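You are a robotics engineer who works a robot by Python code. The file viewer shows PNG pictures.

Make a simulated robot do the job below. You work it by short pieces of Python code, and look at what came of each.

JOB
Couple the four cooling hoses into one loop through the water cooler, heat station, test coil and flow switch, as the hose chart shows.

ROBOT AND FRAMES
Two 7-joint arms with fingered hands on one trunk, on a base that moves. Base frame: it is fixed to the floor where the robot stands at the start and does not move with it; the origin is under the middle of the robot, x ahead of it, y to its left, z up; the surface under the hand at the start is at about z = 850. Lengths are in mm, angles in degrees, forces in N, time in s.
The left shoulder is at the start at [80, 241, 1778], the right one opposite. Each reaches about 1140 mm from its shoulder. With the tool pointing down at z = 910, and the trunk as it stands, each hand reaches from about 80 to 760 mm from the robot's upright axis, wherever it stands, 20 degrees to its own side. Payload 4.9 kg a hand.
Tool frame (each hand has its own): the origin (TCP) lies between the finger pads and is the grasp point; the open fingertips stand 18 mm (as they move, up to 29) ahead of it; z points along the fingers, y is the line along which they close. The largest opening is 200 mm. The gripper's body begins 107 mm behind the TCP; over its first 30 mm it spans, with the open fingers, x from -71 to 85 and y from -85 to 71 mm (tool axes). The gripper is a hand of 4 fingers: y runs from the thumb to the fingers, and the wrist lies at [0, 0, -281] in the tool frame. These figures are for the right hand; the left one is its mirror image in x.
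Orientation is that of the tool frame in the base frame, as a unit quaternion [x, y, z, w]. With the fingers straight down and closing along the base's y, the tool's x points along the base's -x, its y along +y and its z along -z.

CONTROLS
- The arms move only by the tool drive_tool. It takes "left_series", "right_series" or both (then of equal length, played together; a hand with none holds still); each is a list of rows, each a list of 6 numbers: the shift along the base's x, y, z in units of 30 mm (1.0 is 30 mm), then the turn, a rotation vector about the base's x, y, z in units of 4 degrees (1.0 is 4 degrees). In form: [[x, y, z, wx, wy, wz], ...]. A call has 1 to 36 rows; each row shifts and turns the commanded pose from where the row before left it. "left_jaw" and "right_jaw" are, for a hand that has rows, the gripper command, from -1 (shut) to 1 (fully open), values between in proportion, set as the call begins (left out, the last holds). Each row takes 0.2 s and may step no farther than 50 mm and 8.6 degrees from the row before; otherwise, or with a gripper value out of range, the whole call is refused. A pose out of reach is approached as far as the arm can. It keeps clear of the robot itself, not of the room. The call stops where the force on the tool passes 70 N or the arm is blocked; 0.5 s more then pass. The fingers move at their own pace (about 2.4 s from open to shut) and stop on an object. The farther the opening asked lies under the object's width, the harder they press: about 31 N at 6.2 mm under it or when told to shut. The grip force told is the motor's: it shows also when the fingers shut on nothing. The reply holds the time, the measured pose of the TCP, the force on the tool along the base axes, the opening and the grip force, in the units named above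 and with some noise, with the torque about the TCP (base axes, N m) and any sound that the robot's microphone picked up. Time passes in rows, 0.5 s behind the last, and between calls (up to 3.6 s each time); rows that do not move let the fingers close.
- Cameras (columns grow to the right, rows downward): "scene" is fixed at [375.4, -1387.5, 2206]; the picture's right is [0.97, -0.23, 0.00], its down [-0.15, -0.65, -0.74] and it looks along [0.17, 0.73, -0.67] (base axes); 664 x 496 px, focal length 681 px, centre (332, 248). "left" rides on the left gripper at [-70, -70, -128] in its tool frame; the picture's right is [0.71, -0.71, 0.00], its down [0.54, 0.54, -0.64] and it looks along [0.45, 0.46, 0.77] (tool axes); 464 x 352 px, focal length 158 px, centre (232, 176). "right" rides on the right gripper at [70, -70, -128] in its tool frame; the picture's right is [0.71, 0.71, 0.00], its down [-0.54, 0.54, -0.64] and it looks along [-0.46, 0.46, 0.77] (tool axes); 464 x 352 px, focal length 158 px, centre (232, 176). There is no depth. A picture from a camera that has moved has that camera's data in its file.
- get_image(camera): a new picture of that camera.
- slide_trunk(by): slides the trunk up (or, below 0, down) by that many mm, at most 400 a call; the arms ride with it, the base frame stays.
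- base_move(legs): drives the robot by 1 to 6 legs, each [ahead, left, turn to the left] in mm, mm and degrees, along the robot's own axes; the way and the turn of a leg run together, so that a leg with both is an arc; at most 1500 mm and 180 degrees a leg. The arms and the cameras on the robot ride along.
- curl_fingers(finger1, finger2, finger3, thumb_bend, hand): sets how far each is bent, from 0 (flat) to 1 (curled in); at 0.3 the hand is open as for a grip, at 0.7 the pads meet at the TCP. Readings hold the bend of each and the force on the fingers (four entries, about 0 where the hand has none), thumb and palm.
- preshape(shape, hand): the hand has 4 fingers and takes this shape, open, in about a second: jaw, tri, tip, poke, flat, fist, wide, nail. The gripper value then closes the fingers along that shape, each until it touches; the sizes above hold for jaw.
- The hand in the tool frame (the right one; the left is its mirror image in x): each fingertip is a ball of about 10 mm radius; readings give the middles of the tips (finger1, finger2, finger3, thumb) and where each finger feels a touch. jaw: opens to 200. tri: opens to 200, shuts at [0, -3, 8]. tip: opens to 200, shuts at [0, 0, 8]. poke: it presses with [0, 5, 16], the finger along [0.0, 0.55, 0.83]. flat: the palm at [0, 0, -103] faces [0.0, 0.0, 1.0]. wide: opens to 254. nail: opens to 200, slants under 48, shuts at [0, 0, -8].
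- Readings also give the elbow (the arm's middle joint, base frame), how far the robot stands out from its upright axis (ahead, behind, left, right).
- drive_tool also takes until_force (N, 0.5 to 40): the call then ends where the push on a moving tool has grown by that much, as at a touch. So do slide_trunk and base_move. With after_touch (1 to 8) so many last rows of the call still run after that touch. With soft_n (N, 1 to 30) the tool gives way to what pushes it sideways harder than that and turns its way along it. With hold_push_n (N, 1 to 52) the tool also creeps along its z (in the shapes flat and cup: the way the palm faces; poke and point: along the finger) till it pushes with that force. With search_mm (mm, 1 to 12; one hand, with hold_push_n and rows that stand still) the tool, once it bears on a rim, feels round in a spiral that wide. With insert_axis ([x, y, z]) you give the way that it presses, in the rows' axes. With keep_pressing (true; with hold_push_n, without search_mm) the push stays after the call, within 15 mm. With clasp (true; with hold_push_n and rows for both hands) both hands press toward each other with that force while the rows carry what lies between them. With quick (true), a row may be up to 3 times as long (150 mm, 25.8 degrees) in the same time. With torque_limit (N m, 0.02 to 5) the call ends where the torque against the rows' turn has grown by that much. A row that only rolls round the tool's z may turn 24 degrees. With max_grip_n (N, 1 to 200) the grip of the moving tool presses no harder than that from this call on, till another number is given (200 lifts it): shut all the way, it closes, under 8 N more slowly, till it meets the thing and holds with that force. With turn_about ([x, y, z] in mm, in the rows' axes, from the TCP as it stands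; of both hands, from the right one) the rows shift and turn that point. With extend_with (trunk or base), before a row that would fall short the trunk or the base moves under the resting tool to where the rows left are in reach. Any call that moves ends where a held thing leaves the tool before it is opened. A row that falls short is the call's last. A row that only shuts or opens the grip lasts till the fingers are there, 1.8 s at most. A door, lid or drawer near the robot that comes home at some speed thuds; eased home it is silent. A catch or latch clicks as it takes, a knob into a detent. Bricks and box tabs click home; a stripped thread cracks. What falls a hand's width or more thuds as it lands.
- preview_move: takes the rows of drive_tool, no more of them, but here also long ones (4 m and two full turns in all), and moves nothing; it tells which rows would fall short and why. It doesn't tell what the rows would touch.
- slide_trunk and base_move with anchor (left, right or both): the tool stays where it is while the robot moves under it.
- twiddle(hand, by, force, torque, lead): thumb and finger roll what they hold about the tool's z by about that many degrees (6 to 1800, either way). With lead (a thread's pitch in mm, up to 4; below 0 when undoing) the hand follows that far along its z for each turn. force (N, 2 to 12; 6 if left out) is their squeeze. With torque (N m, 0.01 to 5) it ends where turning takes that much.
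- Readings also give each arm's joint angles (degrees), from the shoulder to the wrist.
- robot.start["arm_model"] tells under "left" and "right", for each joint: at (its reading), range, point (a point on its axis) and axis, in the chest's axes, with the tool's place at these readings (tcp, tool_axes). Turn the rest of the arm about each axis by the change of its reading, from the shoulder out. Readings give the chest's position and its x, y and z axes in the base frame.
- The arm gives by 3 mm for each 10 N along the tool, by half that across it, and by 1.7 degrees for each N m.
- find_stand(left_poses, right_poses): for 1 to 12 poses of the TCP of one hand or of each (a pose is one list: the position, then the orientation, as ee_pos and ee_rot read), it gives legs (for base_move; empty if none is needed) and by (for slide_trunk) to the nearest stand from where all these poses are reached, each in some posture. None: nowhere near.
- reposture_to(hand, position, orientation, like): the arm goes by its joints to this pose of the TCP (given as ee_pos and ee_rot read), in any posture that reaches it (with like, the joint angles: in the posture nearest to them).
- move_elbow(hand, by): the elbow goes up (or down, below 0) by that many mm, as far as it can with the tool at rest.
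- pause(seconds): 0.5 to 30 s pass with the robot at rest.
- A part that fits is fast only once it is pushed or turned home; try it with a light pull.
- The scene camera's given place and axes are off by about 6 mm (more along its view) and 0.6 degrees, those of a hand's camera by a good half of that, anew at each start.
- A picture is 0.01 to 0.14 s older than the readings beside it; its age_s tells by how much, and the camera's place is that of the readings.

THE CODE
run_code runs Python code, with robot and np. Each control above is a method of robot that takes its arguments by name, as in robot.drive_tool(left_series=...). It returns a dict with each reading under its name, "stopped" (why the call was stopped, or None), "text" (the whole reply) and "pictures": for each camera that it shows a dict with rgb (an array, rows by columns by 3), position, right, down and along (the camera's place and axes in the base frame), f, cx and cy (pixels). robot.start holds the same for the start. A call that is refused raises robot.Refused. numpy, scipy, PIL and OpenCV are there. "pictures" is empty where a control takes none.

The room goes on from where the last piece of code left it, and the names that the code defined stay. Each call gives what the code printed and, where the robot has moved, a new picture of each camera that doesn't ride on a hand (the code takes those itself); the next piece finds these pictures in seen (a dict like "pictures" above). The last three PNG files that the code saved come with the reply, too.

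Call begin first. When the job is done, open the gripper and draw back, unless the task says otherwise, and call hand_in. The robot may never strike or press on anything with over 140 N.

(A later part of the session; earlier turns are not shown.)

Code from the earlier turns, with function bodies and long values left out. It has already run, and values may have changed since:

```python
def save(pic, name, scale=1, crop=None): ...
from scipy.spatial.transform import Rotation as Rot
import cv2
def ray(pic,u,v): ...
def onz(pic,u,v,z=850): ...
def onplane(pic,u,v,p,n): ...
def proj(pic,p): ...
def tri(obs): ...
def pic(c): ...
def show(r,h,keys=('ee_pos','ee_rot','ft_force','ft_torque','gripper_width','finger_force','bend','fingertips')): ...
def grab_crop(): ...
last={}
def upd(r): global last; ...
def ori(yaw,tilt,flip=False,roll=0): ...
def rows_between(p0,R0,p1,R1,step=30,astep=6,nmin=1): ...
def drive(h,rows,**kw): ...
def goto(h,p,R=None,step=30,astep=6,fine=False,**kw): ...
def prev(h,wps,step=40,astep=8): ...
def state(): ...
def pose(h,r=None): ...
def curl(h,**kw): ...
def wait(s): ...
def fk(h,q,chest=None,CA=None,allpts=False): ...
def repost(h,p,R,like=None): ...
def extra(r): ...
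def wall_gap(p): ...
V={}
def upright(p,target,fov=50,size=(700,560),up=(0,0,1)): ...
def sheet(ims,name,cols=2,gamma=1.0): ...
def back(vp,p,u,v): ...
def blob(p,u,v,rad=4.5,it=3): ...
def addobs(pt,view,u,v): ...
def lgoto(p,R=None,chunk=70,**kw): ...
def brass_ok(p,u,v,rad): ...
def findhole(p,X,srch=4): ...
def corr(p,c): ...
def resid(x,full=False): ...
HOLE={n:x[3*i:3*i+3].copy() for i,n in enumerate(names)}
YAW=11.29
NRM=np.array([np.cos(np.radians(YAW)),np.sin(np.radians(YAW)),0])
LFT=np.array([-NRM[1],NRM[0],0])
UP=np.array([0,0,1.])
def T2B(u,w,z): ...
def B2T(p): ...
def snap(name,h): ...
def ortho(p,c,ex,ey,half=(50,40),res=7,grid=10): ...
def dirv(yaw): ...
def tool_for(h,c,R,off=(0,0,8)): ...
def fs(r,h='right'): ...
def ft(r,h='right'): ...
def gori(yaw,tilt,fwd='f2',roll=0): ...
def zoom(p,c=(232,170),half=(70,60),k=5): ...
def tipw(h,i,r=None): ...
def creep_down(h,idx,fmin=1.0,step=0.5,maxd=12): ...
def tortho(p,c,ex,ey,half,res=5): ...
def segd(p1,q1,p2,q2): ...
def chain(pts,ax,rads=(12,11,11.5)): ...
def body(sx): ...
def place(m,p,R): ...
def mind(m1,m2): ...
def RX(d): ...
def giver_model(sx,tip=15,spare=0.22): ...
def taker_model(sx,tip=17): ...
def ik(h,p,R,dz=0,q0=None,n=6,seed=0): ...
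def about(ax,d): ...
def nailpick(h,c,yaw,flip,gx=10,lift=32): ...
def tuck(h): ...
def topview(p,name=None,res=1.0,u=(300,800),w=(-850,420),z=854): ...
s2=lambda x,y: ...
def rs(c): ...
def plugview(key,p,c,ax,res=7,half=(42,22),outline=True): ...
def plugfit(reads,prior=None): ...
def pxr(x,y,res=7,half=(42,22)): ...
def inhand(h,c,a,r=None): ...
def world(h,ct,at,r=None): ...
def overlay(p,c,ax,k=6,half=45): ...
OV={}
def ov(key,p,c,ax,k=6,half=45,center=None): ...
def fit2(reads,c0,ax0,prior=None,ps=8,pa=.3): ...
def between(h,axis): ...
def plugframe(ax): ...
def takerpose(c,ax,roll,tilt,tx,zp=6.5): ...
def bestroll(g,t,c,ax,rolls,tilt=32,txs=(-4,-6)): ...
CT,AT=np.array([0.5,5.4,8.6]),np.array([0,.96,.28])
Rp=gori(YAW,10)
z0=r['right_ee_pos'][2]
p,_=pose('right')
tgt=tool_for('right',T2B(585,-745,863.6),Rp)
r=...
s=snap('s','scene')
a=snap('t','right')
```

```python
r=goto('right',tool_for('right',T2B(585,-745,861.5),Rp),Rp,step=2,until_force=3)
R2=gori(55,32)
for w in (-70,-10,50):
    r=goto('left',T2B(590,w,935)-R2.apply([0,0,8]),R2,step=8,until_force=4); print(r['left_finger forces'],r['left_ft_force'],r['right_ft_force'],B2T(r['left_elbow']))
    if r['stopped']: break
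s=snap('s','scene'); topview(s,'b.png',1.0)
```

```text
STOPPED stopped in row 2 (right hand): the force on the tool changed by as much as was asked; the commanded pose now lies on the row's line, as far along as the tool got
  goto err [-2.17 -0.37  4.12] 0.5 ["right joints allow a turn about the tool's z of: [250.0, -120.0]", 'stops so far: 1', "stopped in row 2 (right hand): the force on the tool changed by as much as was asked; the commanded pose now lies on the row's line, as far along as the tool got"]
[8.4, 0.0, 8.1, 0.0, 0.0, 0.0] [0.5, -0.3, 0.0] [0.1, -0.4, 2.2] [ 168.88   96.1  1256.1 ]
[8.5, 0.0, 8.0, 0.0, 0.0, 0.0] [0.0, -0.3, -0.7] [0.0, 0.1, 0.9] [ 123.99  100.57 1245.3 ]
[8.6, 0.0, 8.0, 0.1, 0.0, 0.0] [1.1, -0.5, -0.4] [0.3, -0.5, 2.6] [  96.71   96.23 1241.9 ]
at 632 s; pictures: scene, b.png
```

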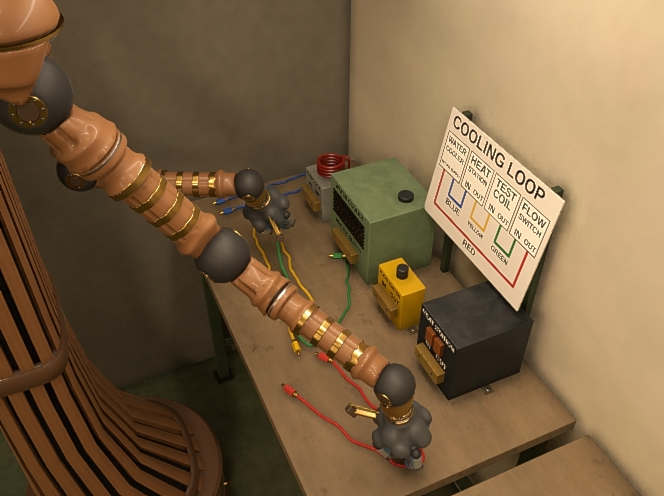

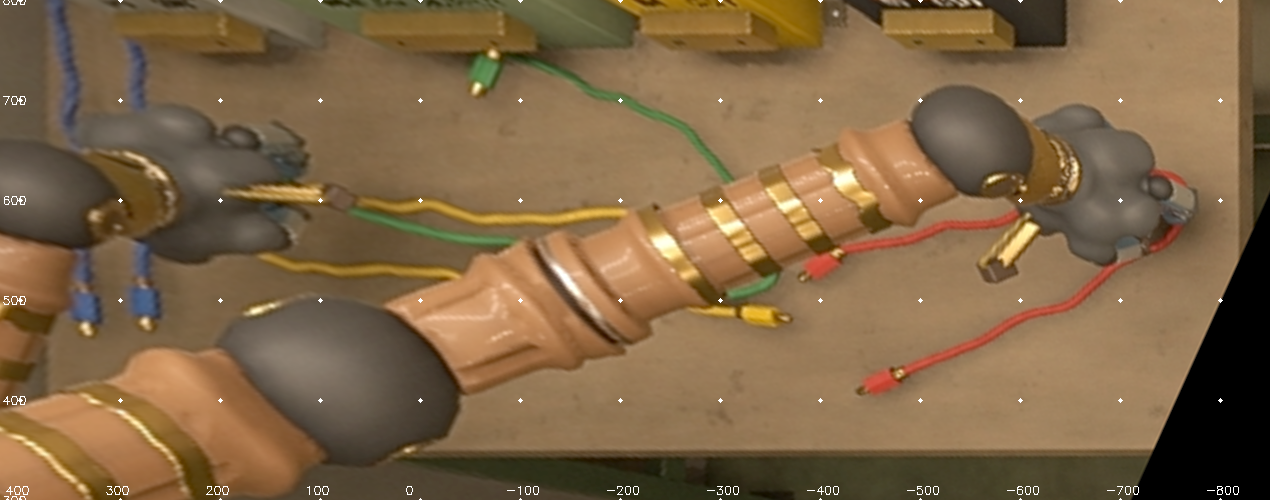

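```python
BOX=[((750,1000),(-215,45),(850,1095)),((750,830),(-402,-270),(850,1015)),((738,960),(-648,-485),(850,1035)),((750,880),(98,230),(850,1060)),
     ((730,750),(-153,-18),(891,928)),((730,750),(-388,-283),(891,928)),((730,750),(-618,-513),(891,928)),((730,750),(112,216),(891,928)),((900,1100),(-750,-100),(1050,1500)),((1030,1200),(-2000,2000),(0,3000)),((-1000,2000),(405,900),(0,3000)),((348,1030),(-2000,385),(700,850))]
def envgap(model,p,R,skip=()):
    best=(1e9,)
    for i,(a,b,r_) in enumerate(place(model,p,R)):
        if i in skip: continue
        Q=a+(b-a)*np.linspace(0,1,6)[:,None]; Q=np.c_[Q@NRM,Q@LFT,Q[:,2]]
        for j,bx in enumerate(BOX):
            lo=np.array([t[0] for t in bx]); hi=np.array([t[1] for t in bx])
            d=np.linalg.norm(np.maximum(np.maximum(lo-Q,Q-hi),0),axis=1).min()-r_
            if d<best[0]: best=(round(float(d),1),i,j)
    return best
SX={'right':1,'left':-1}
def obs_pose(h,cam,target,bodydir,off=12):
    """tool pose whose camera is at cam and sees target in the free upper part of the picture; bodydir: where the hand lies from the camera"""
    v=np.array(target,float)-cam; v/=np.linalg.norm(v); b=np.array(bodydir,float); b-=v*(b@v); b/=np.linalg.norm(b)
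    t=np.radians(off); z=v*np.cos(t)-b*np.sin(t); b2=b*np.cos(t)+v*np.sin(t)
    bt=np.array([-SX[h],1,0])/2**.5; zt=np.array([0,0,1.])
    Rm=np.c_[b2,z,np.cross(b2,z)]@np.c_[bt,zt,np.cross(bt,zt)].T; R=Rot.from_matrix(Rm)
    return cam-R.apply([70*SX[h],-70,-128]),R
p,_=pose('right'); goto('right',p+[0,0,40]); goto('right',T2B(560,-450,1030),gori(YAW,10))
Hh=HOLE['coilOUT']; Ri=gori(YAW,32)
pre=Hh-NRM*55
r=goto('left',T2B(630,110,925)-gori(30,32).apply([0,0,8]),gori(30,32),step=8,astep=3)
r=goto('left',pre-Ri.apply([0,0,8]),Ri,step=8,astep=3,fine=True); ft(r,'left'); print(r['left_joint angles'],B2T(r['left_elbow']))
pl,Rl=pose('left'); TL=place(taker_model(-1),pl,Rl)
for bd in ((-1,0,1),(-1,0,0.3),(-.3,0,1)):
    po,Ro=obs_pose('right',Hh-NRM*45-LFT*185+UP*85,Hh-NRM*30,T2B(*bd))
    print(bd,B2T(po),envgap(taker_model(1),po,Ro),mind(TL,place(taker_model(1),po,Ro)),ik('right',po,Ro,n=3)[0][:4])
```

```text
bend [0.69, 1.0, 0.67, 0.89] tips [[-12.7, 3.5, 6.9], [0.2, -25.3, -71.4], [16.5, -4.1, 7.9], [0.4, 24.8, -27.5]] F [8.6, 0.0, 8.1, 0.1, 0.0, 0.1] ft [-0.8, -0.5, 0.7] z 915.7
[31.0, 2.6, -29.4, 81.1, 2.2, -51.1, -2.0] [ 115.45  124.2  1243.6 ]
(-1, 0, 1) [644.99 104.79 975.83] (47.7, 14, 0) (np.float64(-17.2), 12, 4) (0.0, 48.0, array([  7.,  33., -70.,  50., -81.,  28.,   2.]), array([ 307., -365., 1321.]))
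(-1, 0, 0.3) [628.51  93.61 948.59] (47.7, 14, 0) (np.float64(-12.9), 3, 10) (0.0, 43.0, array([  4.,  27., -60.,  45., -70.,  29., -46.]), array([ 273., -354., 1300.]))
(-0.3, 0, 1) [676.17 110.74 994.28] (21.9, 18, 0) (np.float64(-7.6), 3, 1) (0.0, 39.0, array([ -0.,  40., -68.,  41., -77.,  35.,  32.]), array([ 351., -336., 1358.]))
at 645 s; pictures: scene
```

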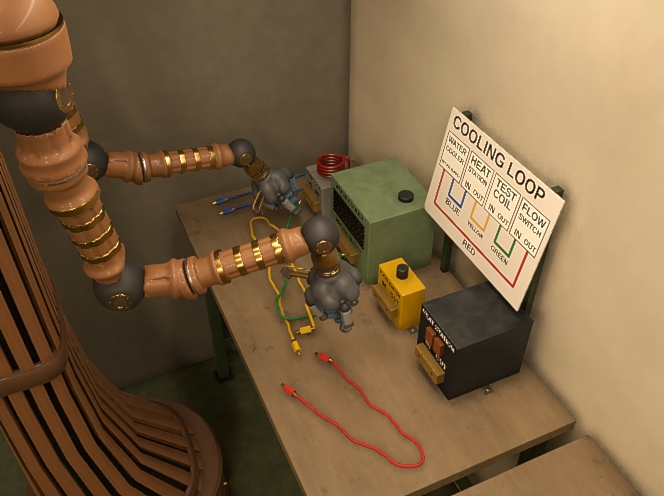

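```python
po,Ro=obs_pose('right',Hh-NRM*50-LFT*255+UP*105,Hh-NRM*30,T2B(-1,0,1))
print(B2T(po),envgap(taker_model(1),po,Ro),mind(TL,place(taker_model(1),po,Ro)))
wp=po-Ro.apply([0,0,120])+[0,0,40]
print(prev('right',[(wp,Ro),(po,Ro)]))
goto('right',wp,Ro); r=goto('right',po,Ro); print(r['right_joint angles']); wait(1)
def ovh(key,p,c,ax,hole=None,k=6,half=45):
    im=ov(key,p,c,ax,k,half)
    if hole is not None:
        _,u0,v0,k=OV[key]; q=(proj(p,hole)-[u0,v0])*k; cv2.drawMarker(im,(int(q[0]),int(q[1])),(0,255,0),cv2.MARKER_CROSS,12,1)
    return im
c,ax=world('left',CT,AT)
sheet([ovh('L',snap('b','left'),c,ax,Hh),ovh('R',snap('a','right'),c,ax,Hh)],'a.png',2)
```

```text
[ 640.16   35.48 1002.44] (52.7, 14, 0) (np.float64(12.7), 16, 5)
right hand would fall short: row 7 (row 7: joint 7 at its end (1 is at the shoulder); short by 9.0 mm and 0.0 degrees; another posture of the arm reaches the last pose; with extend_with the robot looks for a place from which the rows are in reach)
right fingertips at the last pose, as now bent (base frame): [[623.0, 162.0, 988.0], [641.0, 104.0, 1038.0], [620.0, 174.0, 1008.0], [598.0, 137.0, 1013.0]]
  goto err [-0.42 -4.02  2.86] 0.6 ['right hand out of reach, approached as far as the arm can: row 5 (row 5: joint 7 at its end (1 is at the shoulder); short by 5.0 mm and 0.0 degrees)', "right joints allow a turn about the tool's z of: [340.0, 0.0]", 'stops so far: 1']
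[27.6, 27.5, -77.5, 65.6, 87.6, -35.2, -171.8]
at 659 s; pictures: scene, a.png
```

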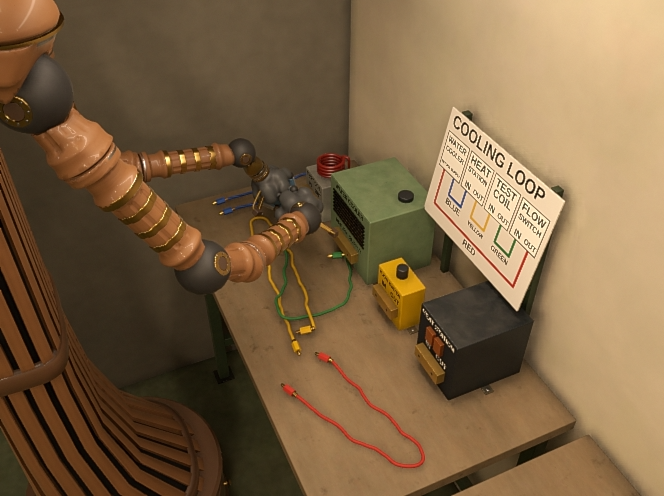

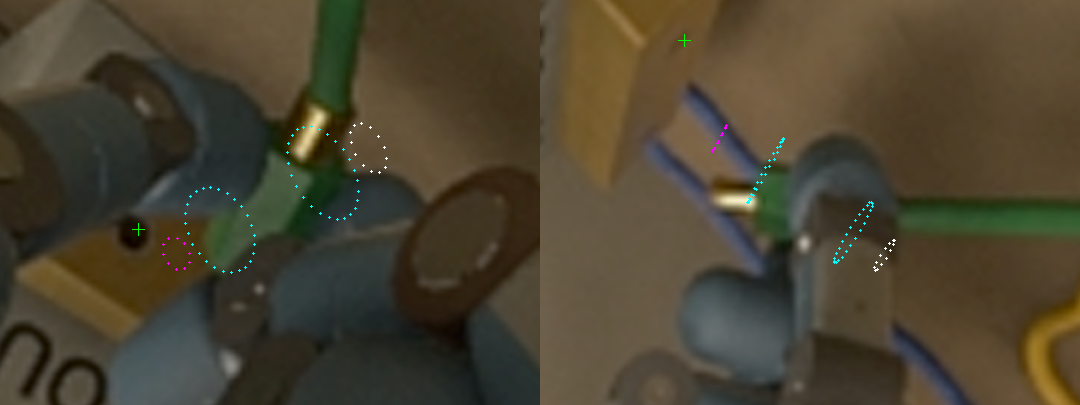

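```python
goto('right',wp,Ro); r=goto('right',T2B(540,-400,1080),gori(YAW,10)); print(r['right_joint angles'])
R2=gori(40,25); goto('left',T2B(620,90,925)-R2.apply([0,0,8]),R2,step=8,astep=3)
R2=gori(75,10); goto('left',T2B(635,0,915)-R2.apply([0,0,8]),R2,step=8,astep=3)
R2=gori(90,5);  goto('left',T2B(635,10,880)-R2.apply([0,0,8]),R2,step=8,astep=3)
r=goto('left',T2B(635,20,863)-R2.apply([0,0,8]),R2,step=2,until_force=2); ft(r,'left')
curl('left',finger1=0.6,finger3=0.6); p,_=pose('left'); goto('left',p+[0,0,60])
a=snap('t','left')
lgoto(T2B(520,170,1080),gori(YAW,30))
s=snap('s','scene'); topview(s,'b.png',1.0)
```

```text
[86.6, 21.5, -99.4, 112.4, 18.7, -98.0, 19.0]
  bend [0.69, 1.0, 0.67, 0.9] tips [[-12.8, -0.2, 7.2], [0.3, -24.8, -70.4], [16.1, 1.3, 8.5], [0.1, 23.8, -29.3]] F [8.8, 0.1, 9.0, 0.0, 0.1, 0.1] ft [-0.3, 0.4, 1.1] z 871.1
at 688 s; pictures: scene, b.png
```

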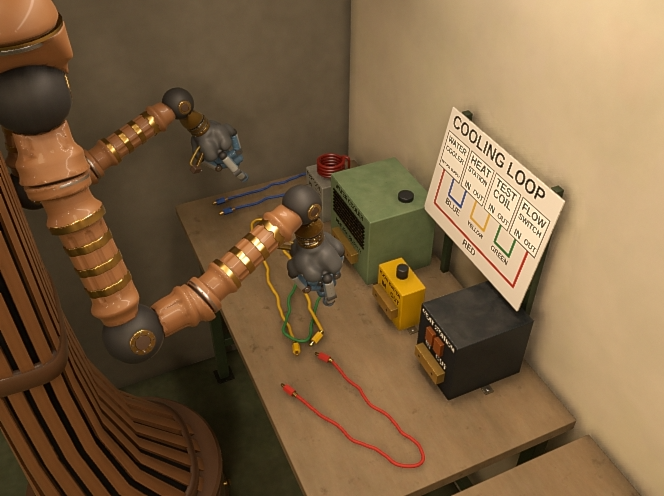

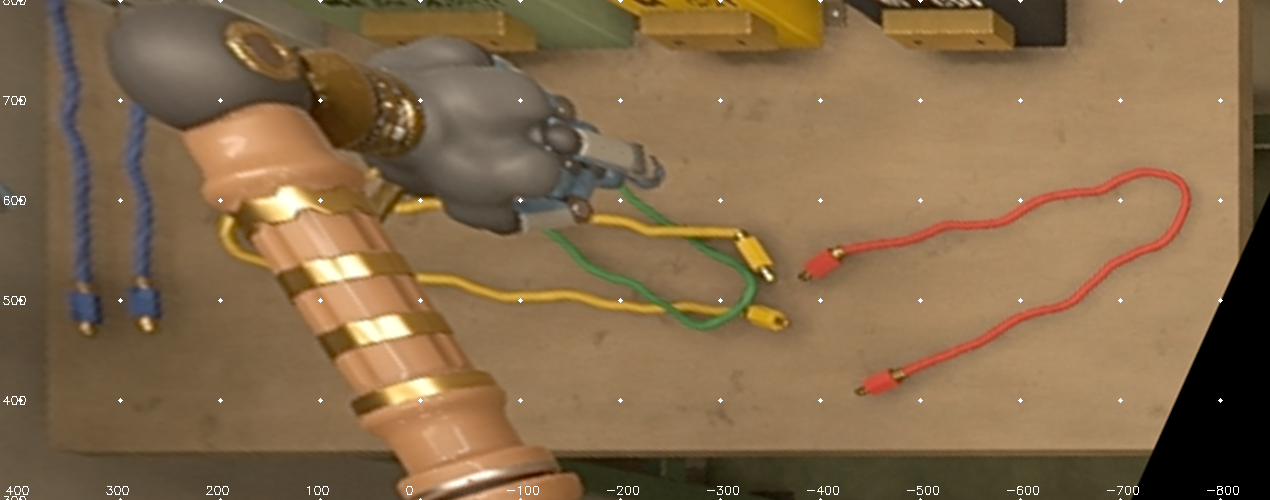

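```python
def fing(tip):
    """joint points (radius,z) of a finger on its closing path, by tip radius"""
    T=[10,20,35,47,60,85,110]
    return [(57,-114),(np.interp(tip,T,[53,58,66,72,78,87,95]),np.interp(tip,T,[-43,-43,-44,-45,-47,-50,-55])),(np.interp(tip,T,[32,40,52,61,71,88,105]),np.interp(tip,T,[-7,-8,-11,-13,-15,-18,-19])),(tip,8)]
def chuck_model(sx,pinch=17,front=17,rear=17):
    rr=(11.5,10.5,10.5)
    return chain(fing(pinch),(1,0),rr)+chain(fing(pinch),(-1,0),rr)+chain(fing(front),(0,1),rr)+chain(fing(rear),(0,-1),rr)+body(sx)
for sp in (0.22,0):
  for front,rear in ((85,47),(85,60),(110,85),(60,47)):
    row=[]
    for phi in (90,100,110):
        G=place(giver_model(1,spare=sp),np.array([11,0,0.]),ori(0,0,True)); Rt=RX(-phi)*gori(0,32)
        a=min(mind(G,place(chuck_model(-1,26,front,rear),np.array([-5,0,0])-Rt.apply([0,0,6.5+d]),Rt)) for d in (0,15,30,50)); row.append((float(a[0]),a[1],a[2]))
    print(sp,front,rear,row)
for n,Hh in HOLE.items():
    for h,roll in (('left',-45),('right',45)):
        Rr=plugframe(NRM)*RX(roll)*gori(0,80); p=Hh-NRM*20-Rr.apply([0,0,8])
        if (h=='left' and n.startswith('heat')) or (h=='right' and n.startswith('coil')): continue
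        print(n,h,envgap(chuck_model(SX[h]),p,Rr),ik(h,p,Rr,dz=-130,q0=[0,0,0,70,0,20,0])[0][:4])
```

```text
0.22 85 47 [(-5.7, 11, 9), (-5.4, 11, 9), (-5.2, 11, 9)]
0.22 85 60 [(-11.6, 11, 9), (-11.4, 11, 9), (-11.3, 11, 9)]
0.22 110 85 [(-20.1, 11, 10), (-20.1, 11, 10), (-20.2, 11, 10)]
0.22 60 47 [(-5.7, 11, 9), (-5.4, 11, 9), (-5.2, 11, 9)]
0 85 47 [(6.3, 2, 5), (5.2, 5, 5), (2.9, 5, 5)]
0 85 60 [(6.3, 2, 5), (5.2, 5, 5), (2.9, 5, 5)]
0 110 85 [(3.5, 11, 9), (4.6, 11, 10), (2.9, 5, 5)]
0 60 47 [(6.3, 2, 5), (5.2, 5, 5), (2.9, 5, 5)]
heatIN right (6.2, 8, 6) (0.0, 58.0, array([ 24.,   1.,   4.,  72., -77.,  36., 114.]), array([  90., -393., 1111.]))
heatOUT right (6.2, 8, 6) (0.0, 57.0, array([ 37.,   5.,  -4.,  67., -79.,  42., 115.]), array([ 113., -418., 1116.]))
flowIN left (6.2, 8, 5) (0.0, 49.0, array([-37.,  17., -14.,  51.,  80.,  43., -18.]), array([ 182.,    1., 1143.]))
flowIN right (6.2, 8, 5) (0.0, 60.0, array([-22.,  -6.,  15.,  78.,  -1.,  11.,  47.]), array([  47., -385., 1109.]))
flowOUT left (6.2, 8, 5) (0.0, 35.0, array([-43.,  26., -13.,  37.,  80.,  48., -13.]), array([ 213.,  -57., 1174.]))
flowOUT right (6.2, 8, 5) (0.0, 59.0, array([-37.,  -7.,  35.,  78., -25.,  12.,  74.]), array([  45., -405., 1110.]))
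coolRET left (6.2, 8, 4) (0.0, 62.0, array([  3.,  -4., -17.,  76.,  37.,  14.,   9.]), array([  60.,   98., 1110.]))
coolRET right (6.2, 8, 4) (0.0, 60.0, array([-35.,   8.,  -5.,  62.,  73.,  33., -20.]), array([ 133., -311., 1121.]))
coolSUP left (6.2, 8, 4) (0.0, 67.0, array([-18.,   1., -10.,  71.,  66.,  24., -15.]), array([  94.,   89., 1112.]))
coolSUP right (6.2, 8, 4) (0.0, 67.0, array([-21.,   1.,  -9.,  71.,  66.,  24., -15.]), array([  93., -349., 1112.]))
coilIN left (6.2, 8, 7) (0.0, 58.0, array([-46.,  -8.,  55.,  76., -51.,  20., 100.]), array([  53.,  160., 1113.]))
coilOUT left (6.2, 8, 7) (0.0, 58.0, array([-42.,  -8.,  42.,  78., -33.,  14.,  82.]), array([  47.,  154., 1112.]))
at 688 s; pictures: none, as the robot has not moved
```

```python
def untuck(h):
    curl(h,finger1=0.5,finger3=0.5); wait(1); curl(h,thumb_bend=0.5); wait(2); curl(h,finger2=0.42); wait(2)
def taker_ready(h):
    curl(h,finger1=0.635,finger3=0.635,finger2=0.42,thumb_bend=0.53); ft(wait(1.5),h)
def nail_ready(h):
    upd(robot.preshape(shape='nail',hand=h)); wait(2); r=drive(h,[[0]*6]*10,**{h+'_jaw':-0.70},max_grip_n=200); fs(r,h)
untuck('left'); taker_ready('left')
r=upd(robot.slide_trunk(by=-60)); print(r['chest position'])
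goto('right',T2B(560,-300,1050),ori(95,0,True))
nail_ready('right')
r=goto('right',T2B(630,-20,960),ori(95,0,True)); print(r['right_joint angles'],B2T(r['right_elbow'])); wait(.5)
topview(snap('t','right'),'a.png',2.5,u=(540,760),w=(-110,130),z=857.4)
```

```text
bend [0.63, 0.42, 0.63, 0.53] tips [[-27.4, 0.4, 9.6], [-0.8, 78.8, 8.4], [28.1, 0.1, 9.3], [-0.3, -52.5, 8.7]] F [0.0, 0.0, 0.1, 0.1, 0.0, 0.0] ft [0.1, -0.3, 0.4] z 1081.8
[3.6, -130.7, 1629.5]
  bend [0.0, 0.7, 0.0, 0.59] f2 [-0.7, 24.9, -7.7] th [0.5, -24.4, -8.7] F [0.1, 0.0, 0.0, 0.0, 0.0, 0.0] w 30.6 ft [-0.4, 0.8, -0.4] z 1050.5
[-0.6, 40.6, -61.7, 63.6, 34.9, -86.4, 58.6] [ 359.03 -331.61 1301.8 ]
at 715 s; pictures: scene, a.png
```

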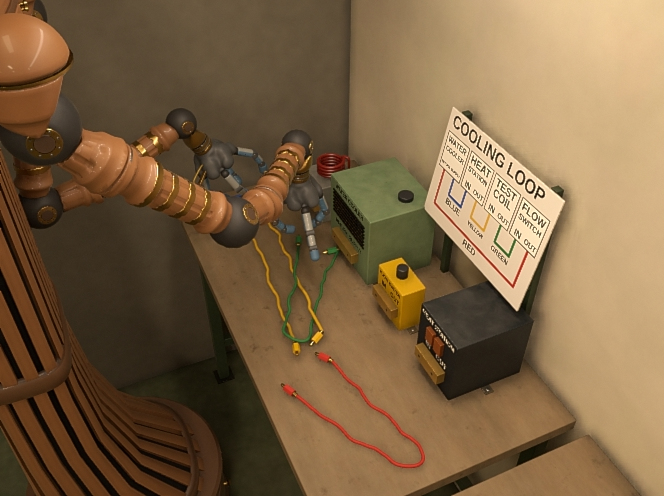

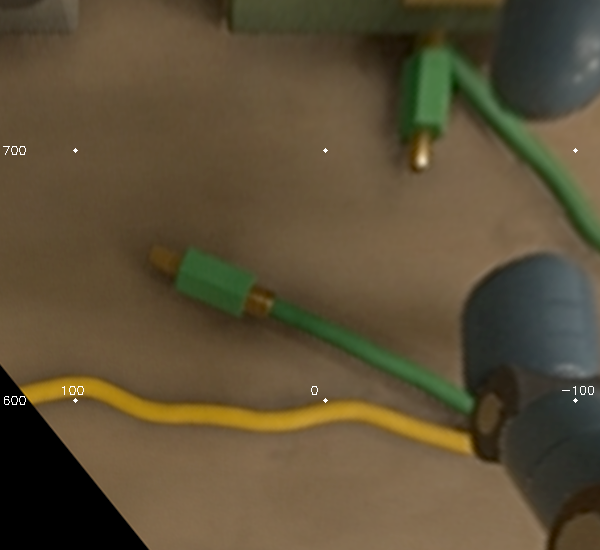

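```python
def locate(tip,rear,res,u,w):
    f=lambda q:T2B(u[1]-q[1]/res,w[1]-q[0]/res,857.4)
    a,b=f(tip),f(rear); d=a-b; L=np.linalg.norm(d); d/=L
    c=(a-28*d+b+24.5*d)/2; yaw=np.degrees(np.arctan2(d[1],d[0])); print('plug',B2T(c),'yaw',round(yaw,1),'len',round(L,1)); return c,yaw
def pickcheck(h,c,yaw,flip,gx=10):
    R=ori(yaw,0,flip); p=np.r_[(c+gx*dirv(yaw))[:2],855]
    m=giver_model(SX[h],25,0); sk=(2,5,8,11)
    global BOX
    B=BOX; BOX=B[:-1]; g=envgap(m,p,R); BOX=B
    print('gap',g,ik(h,p,R,q0=last[h+'_joint angles'])[0][:4]); return g[0]
c,yaw=locate((152,256),(272,303),2.5,(540,760),(-110,130))
if pickcheck('right',c,yaw,True)>5:
    goto('right',c+10*dirv(yaw)+[0,0,70],ori(yaw,0,True))
    ok=nailpick('right',c,yaw,True,gx=9); print(ok)
    if ok:
        r=drive('right',[[0]*6]*3,max_grip_n=8); ft(r)
        r=curl('right',finger1=0,finger3=0); ft(r); ft(wait(1))
        cc,ax=world('right',[-10,0,2],[1,0,0]); sheet([ov('R',snap('a','right'),cc,ax)],'a.png',1)
```

```text
plug [647.56  43.57 857.4 ] yaw 79.9 len 51.6
gap (19.3, 0, 0) (17.4, 9.0, array([-32.,  51., -35.,  11.,  31., -59.,  60.]), array([ 354., -157., 1376.]))
  goto err [-2.68  1.04 -1.3 ] 0.2 ["right joints allow a turn about the tool's z of: [110.0, -240.0]", 'stops so far: 1']
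  goto err [-1.08 -1.36 10.2 ] 0.3 ['right hand out of reach, approached as far as the arm can: row 1 (row 1: the arm is stretched; short by 12.0 mm and 0.0 degrees)', "right joints allow a turn about the tool's z of: [110.0, -230.0]", 'stops so far: 1']
touch [622.4, 174.5, 868.5] [628.08 178.36 857.4 ] [0.0, 0.1, 0.1, 0.0, 0.0, 0.0]
early touch
False
at 722 s; pictures: scene
```

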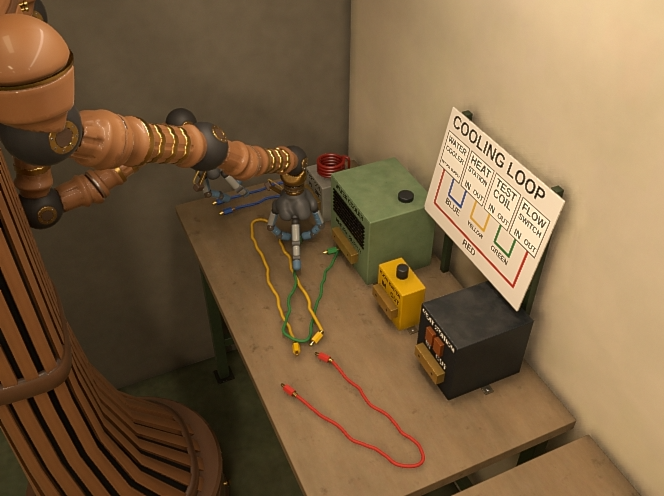

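```python
p,_=pose('right'); goto('right',p+[0,0,50])
r=upd(robot.slide_trunk(by=-80,anchor='both')); print(r['stopped'],r['chest position'],B2T(r['left_elbow']),B2T(r['right_elbow']),r['left_joint angles'],extra(r))
pickcheck('right',c,yaw,True)
ok=nailpick('right',c,yaw,True,gx=9); print(ok)
if ok:
    r=drive('right',[[0]*6]*3,max_grip_n=8); ft(r)
    r=curl('right',finger1=0,finger3=0); ft(r); ft(wait(1))
    cc,ax=world('right',[-10,0,2],[1,0,0]); sheet([ov('R',snap('a','right'),cc,ax)],'a.png',1)
```

```text
None [5.2, -126.3, 1547.9] [   4.88   70.41 1105.5 ] [ 381.09 -274.21 1257.  ] [30.0, -13.4, -16.5, 131.5, 3.2, -89.2, -13.3] ['stops so far: 1']
gap (19.3, 0, 0) (0.0, 35.0, array([-16.,  53., -70.,  37.,  52., -72.,  74.]), array([ 392., -232., 1290.]))
touch [628.6, 175.8, 851.7] [628.08 178.36 857.4 ] [0.0, 1.2, 0.0, 0.1, 0.2, 0.0]
  bend [0.11, 0.73, 0.13, 0.62] tips [[137.2, 0.0, -5.7], [0.4, 16.5, -7.5], [-134.9, 0.0, -6.1], [-0.2, -17.2, -8.9]] F [2.8, 3.3, 2.3, 0.1, 3.4, 0.1] ft [-0.3, 0.3, 4.4] z 853.5
  bend [0.14, 0.73, 0.22, 0.62] tips [[132.0, 0.6, -2.3], [-0.8, 17.4, -8.7], [-122.4, 0.4, 4.1], [0.5, -15.7, -8.6]] F [0.1, 2.8, 0.1, 0.1, 3.0, 0.0] ft [0.0, -0.6, -0.6] z 881.8
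16.1 4.5
True
  bend [0.18, 0.73, 0.25, 0.62] tips [[127.0, -0.2, -0.1], [-0.8, 17.4, -8.7], [-116.1, -0.4, 6.0], [0.5, -15.7, -8.6]] F [0.0, 5.3, 0.0, 0.1, 5.4, 0.0] ft [-0.5, -0.3, 0.2] z 881.8
  bend [0.16, 0.73, 0.2, 0.62] tips [[128.6, -0.7, 1.1], [-0.8, 17.4, -8.7], [-125.3, 0.2, -0.1], [0.5, -15.7, -8.6]] F [0.0, 5.8, 0.0, 0.0, 5.9, 0.0] ft [0.0, 0.0, 0.5] z 881.8
  bend [0.16, 0.73, 0.18, 0.62] tips [[128.9, -0.3, 0.4], [-0.8, 17.4, -8.7], [-126.8, 0.0, -1.3], [0.5, -15.7, -8.6]] F [0.0, 5.7, 0.0, 0.0, 5.9, 0.0] ft [-0.7, -0.7, -0.4] z 881.8
at 738 s; pictures: scene, a.png
```

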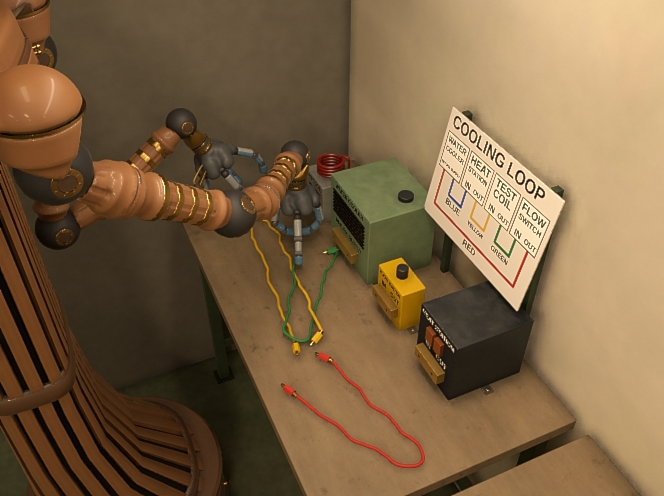

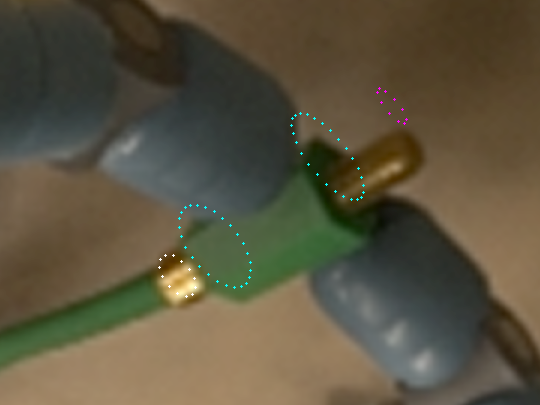

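```python
c,ax=fit2({'R':[(28,416,149),(14,347,196),(-24.5,168,288)]},cc,ax,between('right',1)); CT,AT=inhand('right',c,ax); print(CT,AT)
PY=45; ST=T2B(580,-20,945)
Rg=about(dirv(PY),40)*ori(PY,0,True); pg=ST-Rg.apply(CT)
p,_=pose('right'); goto('right',p+[0,0,50]-NRM*20,step=12)
lgoto(T2B(480,190,1060),gori(PY,30))
r=goto('right',pg,Rg,step=12,astep=4,fine=True); ft(r); print(r['right_joint angles'],B2T(r['right_elbow']))
Rt=about(dirv(PY),-58)*gori(PY,32)
print(prev('left',[(ST-Rt.apply([0,0,150])+[0,0,30],Rt),(ST-Rt.apply([0,0,70]),Rt),(ST-Rt.apply([0,0,6]),Rt)]))
```

```text
fit [627.23 168.71 888.53] [0.28 0.96 0.07] res [ 1.3  0.1 -1.9 -0.2  0.5  0.1  0.   0.2  1.1  0.4  0.2  0.2]
[-8.52 -0.   -6.71] [ 0.99  0.11 -0.07]
  goto err [ 2.2  -3.03 -1.8 ] 0.2 ["left joints allow a turn about the tool's z of: [180.0, -230.0]", 'stops so far: 1']
  bend [0.16, 0.73, 0.18, 0.62] tips [[128.9, -0.3, 0.4], [1.3, 16.4, -9.0], [-128.4, -0.1, -1.2], [0.5, -15.7, -8.6]] F [0.0, 5.7, 0.1, 0.0, 5.7, 0.0] ft [0.8, 0.7, 0.4] z 939.4
[2.5, 31.5, -36.7, 65.7, 57.8, -93.4, 88.5] [ 315.13 -356.39 1184.6 ]
every row is in reach
left fingertips at the last pose, as now bent (base frame): [[586.0, 82.0, 966.0], [597.0, 167.0, 966.0], [565.0, 103.0, 920.0], [560.0, 46.0, 927.0]]
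at 746 s; pictures: scene
```

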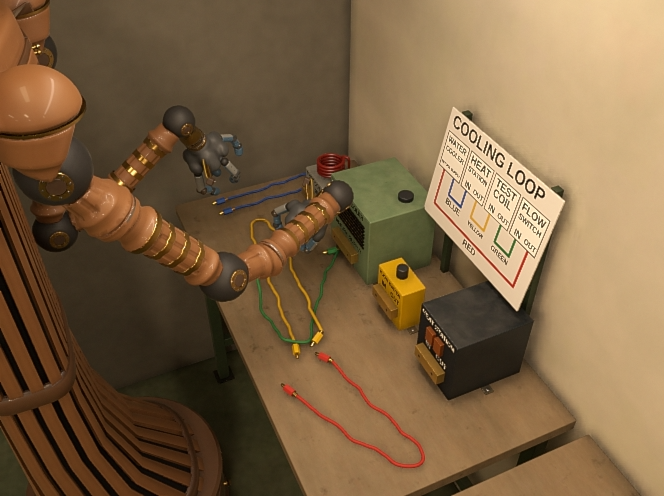

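```python
print(envgap(giver_model(1),*pose('right')))
r=lgoto(ST-Rt.apply([0,0,150])+[0,0,30],Rt); r=lgoto(ST-Rt.apply([0,0,66]),Rt,fine=True); print(r['left_joint angles'],B2T(r['left_elbow'])); wait(.5)
c,ax=world('right',CT,AT)
sheet([ov('R',snap('a','right'),c,ax),ov('L',snap('b','left'),c,ax,k=9,half=30)],'a.png',2)
```

```text
(41.4, 13, 0)
[6.8, -29.6, -7.5, 120.0, 29.8, -33.1, 33.2] [-129.19   88.91 1140.3 ]
at 755 s; pictures: scene, a.png
```

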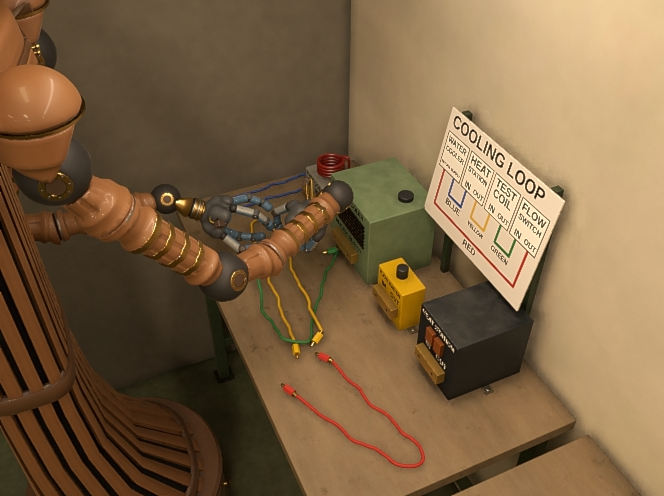

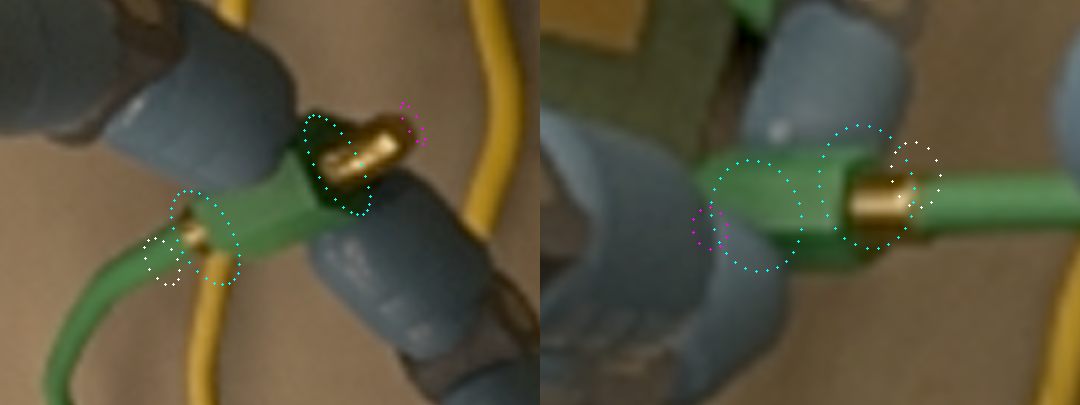

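```python
c,ax=fit2({'R':[(28,399,140),(14,336,172),(-24.5,177,229)],'L':[(-24.5,380,201),(-14,316,205)]},c,ax,between('right',1)); CT,AT=inhand('right',c,ax); print(CT,AT)
def giver_now(h):
    t=last[h+'_fingertips']; m=giver_model(SX[h],(t[1][1]-t[3][1])/2,0.22); rr=(11.5,10.5,10.5)
    for k,i in ((6,0 if h=='right' else 2),(9,2 if h=='right' else 0)):
        a=abs(t[i][0]); f=np.clip((a-122)/23,-.4,1); sp=[(57,-114),(97+5*f,-58-4*f),(113+15*f,-22-10*f),(a,t[i][2])]
        m[k:k+3]=chain(sp,(1 if k==6 else -1,0),rr)
    return place(m,*pose(h))
def bestroll(g,t,c,ax,rolls,tilts=(32,),txs=(-5,-7),front=79,rear=52):
    G=giver_now(g); sx=SX[t]; res=[]
    for tilt in tilts:
      for roll in rolls:
        for tx in txs:
            pp,RR=takerpose(c,ax,roll,tilt,tx)
            a=mind(G,place(chuck_model(sx,17,front,rear),pp,RR)); b=min(mind(G,place(chuck_model(sx,27,front,rear),pp-RR.apply([0,0,d]),RR)) for d in (0,15,35))
            res.append((float(min(a[0],b[0])),tilt,roll,tx,(float(a[0]),)+a[1:],(float(b[0]),)+b[1:],envgap(chuck_model(sx,27,front,rear),pp,RR)[0]))
    res.sort(reverse=True)
    for x in res[:6]: print(x)
    return res
res=bestroll('right','left',c,ax,(-40,-50,-60,-70),(20,32))
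sheet([ov('R2',V['a'],c,ax),ov('L2',V['b'],c,ax,k=9,half=30)],'a.png',2)
```

```text
fit [572.75  96.61 946.61] [0.84 0.5  0.22] res [ 1.4  1.6 -1.  -0.2  2.1 -0.7 -1.4 -0.5 -0.4 -1.3  0.1  0.2  0.3  0.4  0.8 -2.7]
[-6.61 -1.67 -8.09] [ 0.95  0.04 -0.32]
(4.1, 20, -50, -7, (4.1, 5, 2), (9.6, 5, 2), 58.7)
(3.9, 32, -50, -7, (3.9, 5, 2), (10.9, 2, 2), 57.0)
(3.2, 20, -50, -5, (3.2, 5, 2), (8.5, 5, 2), 59.1)
(3.0, 32, -50, -5, (3.0, 5, 2), (10.0, 5, 2), 57.5)
(2.3, 20, -40, -7, (2.3, 5, 2), (7.5, 5, 2), 59.6)
(2.2, 20, -60, -7, (2.2, 2, 2), (8.4, 2, 2), 50.6)
at 755 s; pictures: a.png
```

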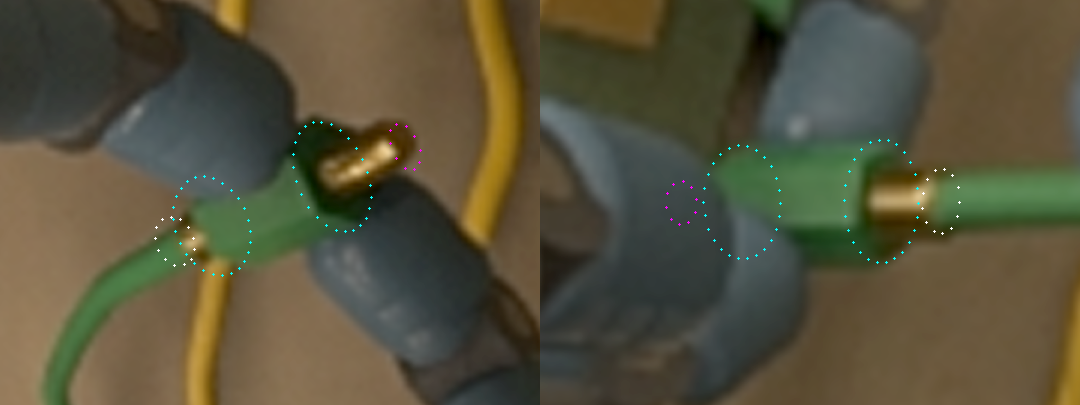

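```python
def mv(h,*a,**k): return (lgoto if h=='left' else goto)(*a,**k) if h=='left' else goto(h,*a,**k)
def take(g,t,roll,tilt,tx,zp=6.5):
    c,ax=world(g,CT,AT); pp,RR=takerpose(c,ax,roll,tilt,tx,zp)
    r=mv(t,pp-RR.apply([0,0,60]),RR); r=mv(t,pp-RR.apply([0,0,32]),RR,fine=True)
    r=goto(t,pp,RR,step=3,until_force=2.5)
    wait(.5); ct,at=inhand(t,*world(g,CT,AT)); s=-ct[1]/at[1]; e=ct+at*s; print('axis at pinch plane',e,'s',round(s,1),last[t+'_finger forces'],last[g+'_finger forces'])
    if r['stopped']: return False
    if abs(e[0])>1 or abs(e[2]-zp)>1.2:
        p,Rl=pose(t); goto(t,p+Rl.apply([e[0],0,e[2]-zp]),Rl,step=2,until_force=2.5)
        ct,at=inhand(t,*world(g,CT,AT)); s=-ct[1]/at[1]; print(' now',ct+at*s,round(s,1))
    curl(t,finger1=0.665,finger3=0.665); curl(t,finger1=0.76,finger3=0.76); r=wait(1); ft(r,t); print('   giver',r[g+'_finger forces'],r[g+'_ft_force'])
    return min(r[t+'_finger forces'][0],r[t+'_finger forces'][2])>4
ok=take('right','left',-50,32,-5.5)
c,ax=world('right',CT,AT)
sheet([ov('R',snap('a','right'),c,ax),ov('L',snap('b','left'),c,ax)],'a.png',2)
```

```text
axis at pinch plane [1.12 0.   7.15] s -4.7 [0.0, 0.0, 0.1, 0.0, 0.0, 0.0] [0.0, 7.2, 0.0, 0.0, 6.4, 0.1]
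 now [-1.88  0.    5.55] -5.6
  bend [0.69, 0.42, 0.66, 0.53] tips [[-14.3, 0.5, 8.1], [0.3, 80.7, 7.7], [18.4, 0.0, 8.9], [0.2, -51.5, 7.2]] F [8.8, 0.0, 8.5, 0.1, 0.0, 0.0] ft [-0.2, -0.3, 0.5] z 946.5
   giver [0.1, 7.8, 0.1, 0.0, 6.4, 0.1] [0.3, -0.2, -1.1]
at 765 s; pictures: scene, a.png
```

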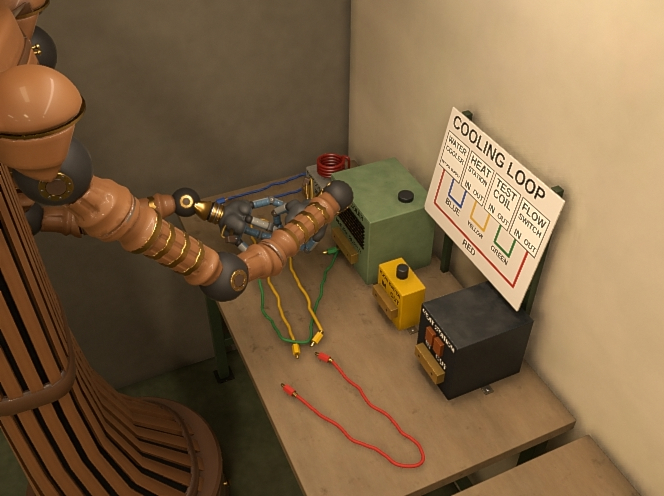

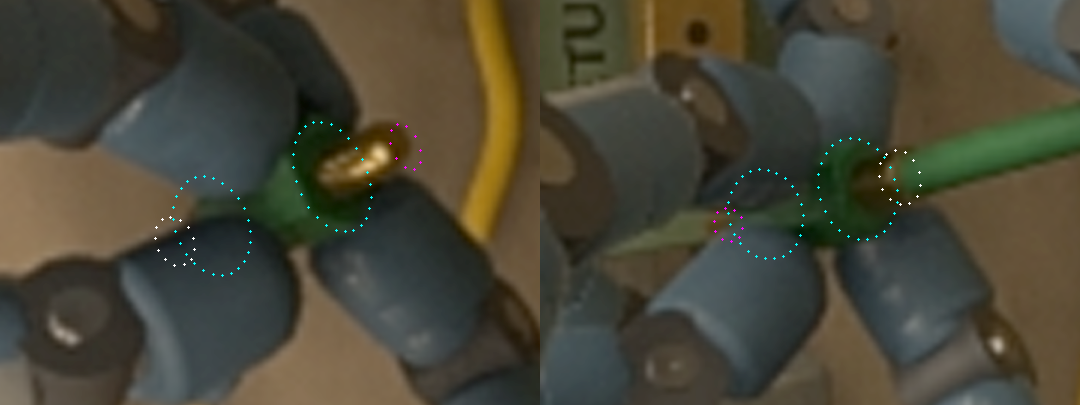

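```python
def release_giver(g,ax):
    r=drive(g,[[0]*6]*4,**{g+'_jaw':-0.70})
    p,Rr=pose(g); d=Rr.apply([0,0,-1.])
    r=goto(g,p+d*32+ax*6,Rr,step=5,until_force=4)
    if r['stopped']: return False
    goto(g,p+d*70+ax*6,Rr); return True
print(envgap(giver_model(1),pose('right')[0]+pose('right')[1].apply([0,0,-70]),pose('right')[1]))
release_giver('right',ax); ft(last,'left')
p,Rr=pose('right'); goto('right',p+UP*50-LFT*40-NRM*20,Rr)
goto('right',T2B(560,-330,1080),ori(PY,0,True))
p,Rl=pose('left'); pc=p+Rl.apply([0,0,8]); print(B2T(pc))
def pin_ang(h,key='b',t=45):
    p,Rl=pose(h); a=np.array([0,np.cos(np.radians(t)),np.sin(np.radians(t))]); return world(h,np.array([0,0,7.])+5*a,a)
ims=[ov('L0',snap('b0','left'),*pin_ang('left',t=32))]
R3=plugframe(dirv(50))*RX(-55)*gori(0,80)
print(prev('left',[(T2B(620,20,925)-R3.apply([0,0,8]),R3)]),ik('left',T2B(620,20,925),R3,q0=last['left_joint angles'])[0][:4])
sheet(ims,'a.png',1)
```

```text
(28.2, 6, 0)
  bend [0.7, 0.42, 0.65, 0.53] tips [[-11.9, 1.9, 6.5], [0.3, 80.7, 7.7], [20.4, -0.1, 9.2], [-0.1, -51.3, 8.8]] F [8.6, 0.0, 8.7, 0.0, 0.0, 0.1] ft [0.1, -0.2, -0.4] z 946.4
[577.14 -20.23 943.66]
every row is in reach
left fingertips at the last pose, as now bent (base frame): [[607.0, 138.0, 937.0], [564.0, 194.0, 970.0], [596.0, 150.0, 909.0], [631.0, 109.0, 896.0]] (0.0, 56.0, array([ 40., -10., -62.,  79.,  77.,  55., -19.]), array([  31.,   43., 1106.]))
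at 774 s; pictures: scene, a.png
```

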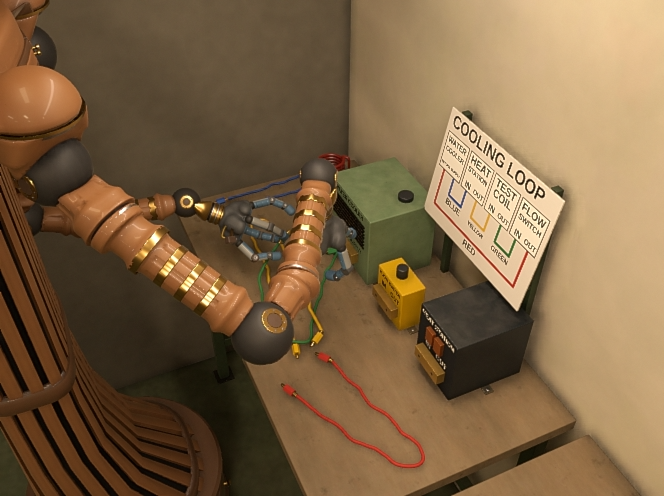

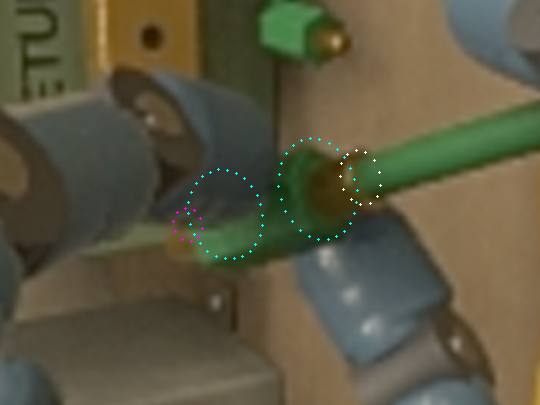

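```python
def pinchto(h,pc,R,**k): return mv(h,np.array(pc)-R.apply([0,0,8]),R,**k)
R3=plugframe(dirv(45))*RX(-90)*gori(0,40); r=pinchto('left',T2B(590,0,975),R3,step=10,astep=4)
R3=plugframe(dirv(55))*RX(-90)*gori(0,90); r=pinchto('left',T2B(620,30,975),R3,step=10,astep=4); ft(r,'left'); print(r['left_joint angles'],B2T(r['left_elbow']))
wait(1); b=snap('b','left')
sheet([ov('L',b,*pin_ang('left',t=60)),zoom(b,(232,150),(135,101),2)],'a.png',2)
```

```text
goto err [-0.83 -2.29 -1.24] 3.1 ["left hand out of reach, approached as far as the arm can: row 4 (row 4: the arm would meet the robot's body; short by 2.0 mm and 3.0 degrees)", "left joints allow a turn about the tool's z of: [0.0, -250.0]", 'stops so far: 1']
  goto err [-6.56 -7.68 -0.98] 14.9 ["left hand out of reach, approached as far as the arm can: row 1 (row 1: the arm would meet the robot's body; short by 3.0 mm and 4.0 degrees)", "left joints allow a turn about the tool's z of: [0.0, -250.0]", 'stops so far: 1']
  goto err [-11.78 -13.67  -0.72] 27.3 ["left hand out of reach, approached as far as the arm can: row 1 (row 1: the arm would meet the robot's body; short by 3.0 mm and 4.0 degrees)", "left joints allow a turn about the tool's z of: [0.0, -250.0]", 'stops so far: 1']
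  goto err [-17.11 -19.16  -0.46] 39.2 ["left hand out of reach, approached as far as the arm can: row 1 (row 1: the arm would meet the robot's body; short by 3.0 mm and 4.0 degrees)", "left joints allow a turn about the tool's z of: [0.0, -250.0]", 'stops so far: 1']
  goto err [-22.44 -24.95  -0.1 ] 51.0 ["left hand out of reach, approached as far as the arm can: row 1 (row 1: the arm would meet the robot's body; short by 3.0 mm and 4.0 degrees)", "left joints allow a turn about the tool's z of: [0.0, -250.0]", 'stops so far: 1']
  bend [0.7, 0.42, 0.66, 0.53] tips [[-10.6, -0.7, 5.9], [0.3, 80.7, 7.7], [20.2, 1.7, 8.9], [-0.1, -51.3, 8.8]] F [8.3, 0.0, 8.5, 0.0, 0.0, 0.1] ft [-0.9, 0.5, 0.2] z 974.9
[11.5, -23.5, -14.9, 97.7, 162.2, -15.4, -78.7] [ -80.26   74.56 1123.4 ]
at 783 s; pictures: scene, a.png
```

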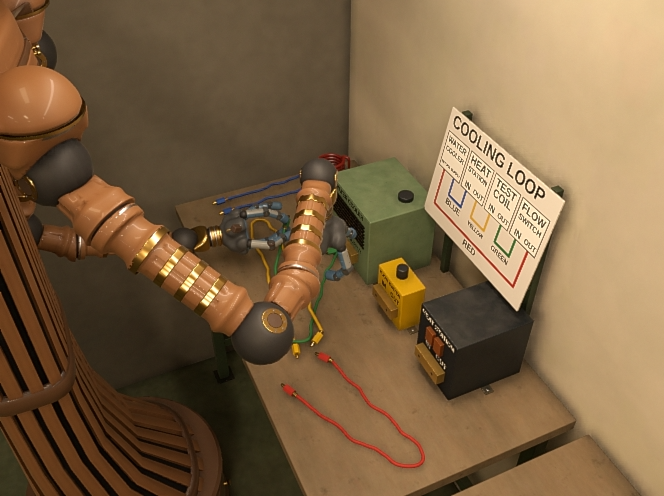

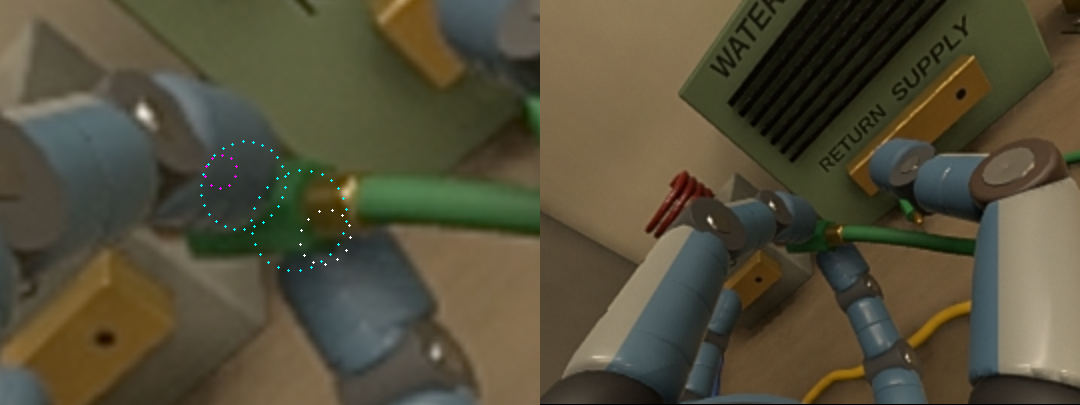

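```python
def handR(yaw,pitch,roll):
    """tool z at that yaw and pitch (up positive); roll 0: finger 2 on top"""
    a=np.array([np.cos(np.radians(pitch))*np.cos(np.radians(yaw)),np.cos(np.radians(pitch))*np.sin(np.radians(yaw)),np.sin(np.radians(pitch))])
    return plugframe(a)*RX(roll)*gori(0,90)
p,Rl=pose('left'); pc=p+Rl.apply([0,0,8]); print(B2T(pc),Rl.apply([0,0,1]))
R3=handR(8,0,-130); tg=T2B(640,40,975)
print(prev('left',[(tg-R3.apply([0,0,8]),R3)]))
r=pinchto('left',tg,R3,step=10,astep=4); ft(r,'left'); print(r['left_joint angles'],B2T(r['left_elbow']))
wait(1); b=snap('b','left')
sheet([ov('L',b,*pin_ang('left',t=60)),zoom(b,(232,150),(135,101),2)],'a.png',2)
```

```text
[595.26   3.36 974.79] [ 1.    0.07 -0.  ]
left hand would fall short: row 1, 2 (row 1: the arm would meet the robot's body; short by 8.0 mm and 6.0 degrees; another posture of the arm reaches the last pose; with extend_with the robot looks for a place from which the rows are in reach)
left fingertips at the last pose, as now bent (base frame): [[616.0, 173.0, 984.0], [610.0, 227.0, 924.0], [622.0, 155.0, 959.0], [626.0, 127.0, 1009.0]]
  goto err [-12.71 -16.11  -0.23] 14.0 ["left hand out of reach, approached as far as the arm can: row 1 (row 1: the arm would meet the robot's body; short by 4.0 mm and 3.0 degrees)", "left joints allow a turn about the tool's z of: [0.0, 0.0]", 'stops so far: 1']
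  goto err [-24.86 -30.91  -0.2 ] 27.4 ["left hand out of reach, approached as far as the arm can: row 1 (row 1: the arm would meet the robot's body; short by 6.0 mm and 4.0 degrees)", "left joints allow a turn about the tool's z of: [0.0, 0.0]", 'stops so far: 1']
  bend [0.7, 0.42, 0.66, 0.53] tips [[-11.1, -1.2, 5.6], [0.3, 80.7, 7.7], [20.2, 1.7, 8.9], [-0.1, -51.3, 8.8]] F [8.3, 0.0, 8.4, 0.0, 0.0, 0.1] ft [0.2, 1.1, -1.1] z 974.8
[12.8, -21.8, -15.4, 96.1, 165.0, -15.6, -68.3] [ -66.39   75.05 1119.1 ]
at 789 s; pictures: scene, a.png
```

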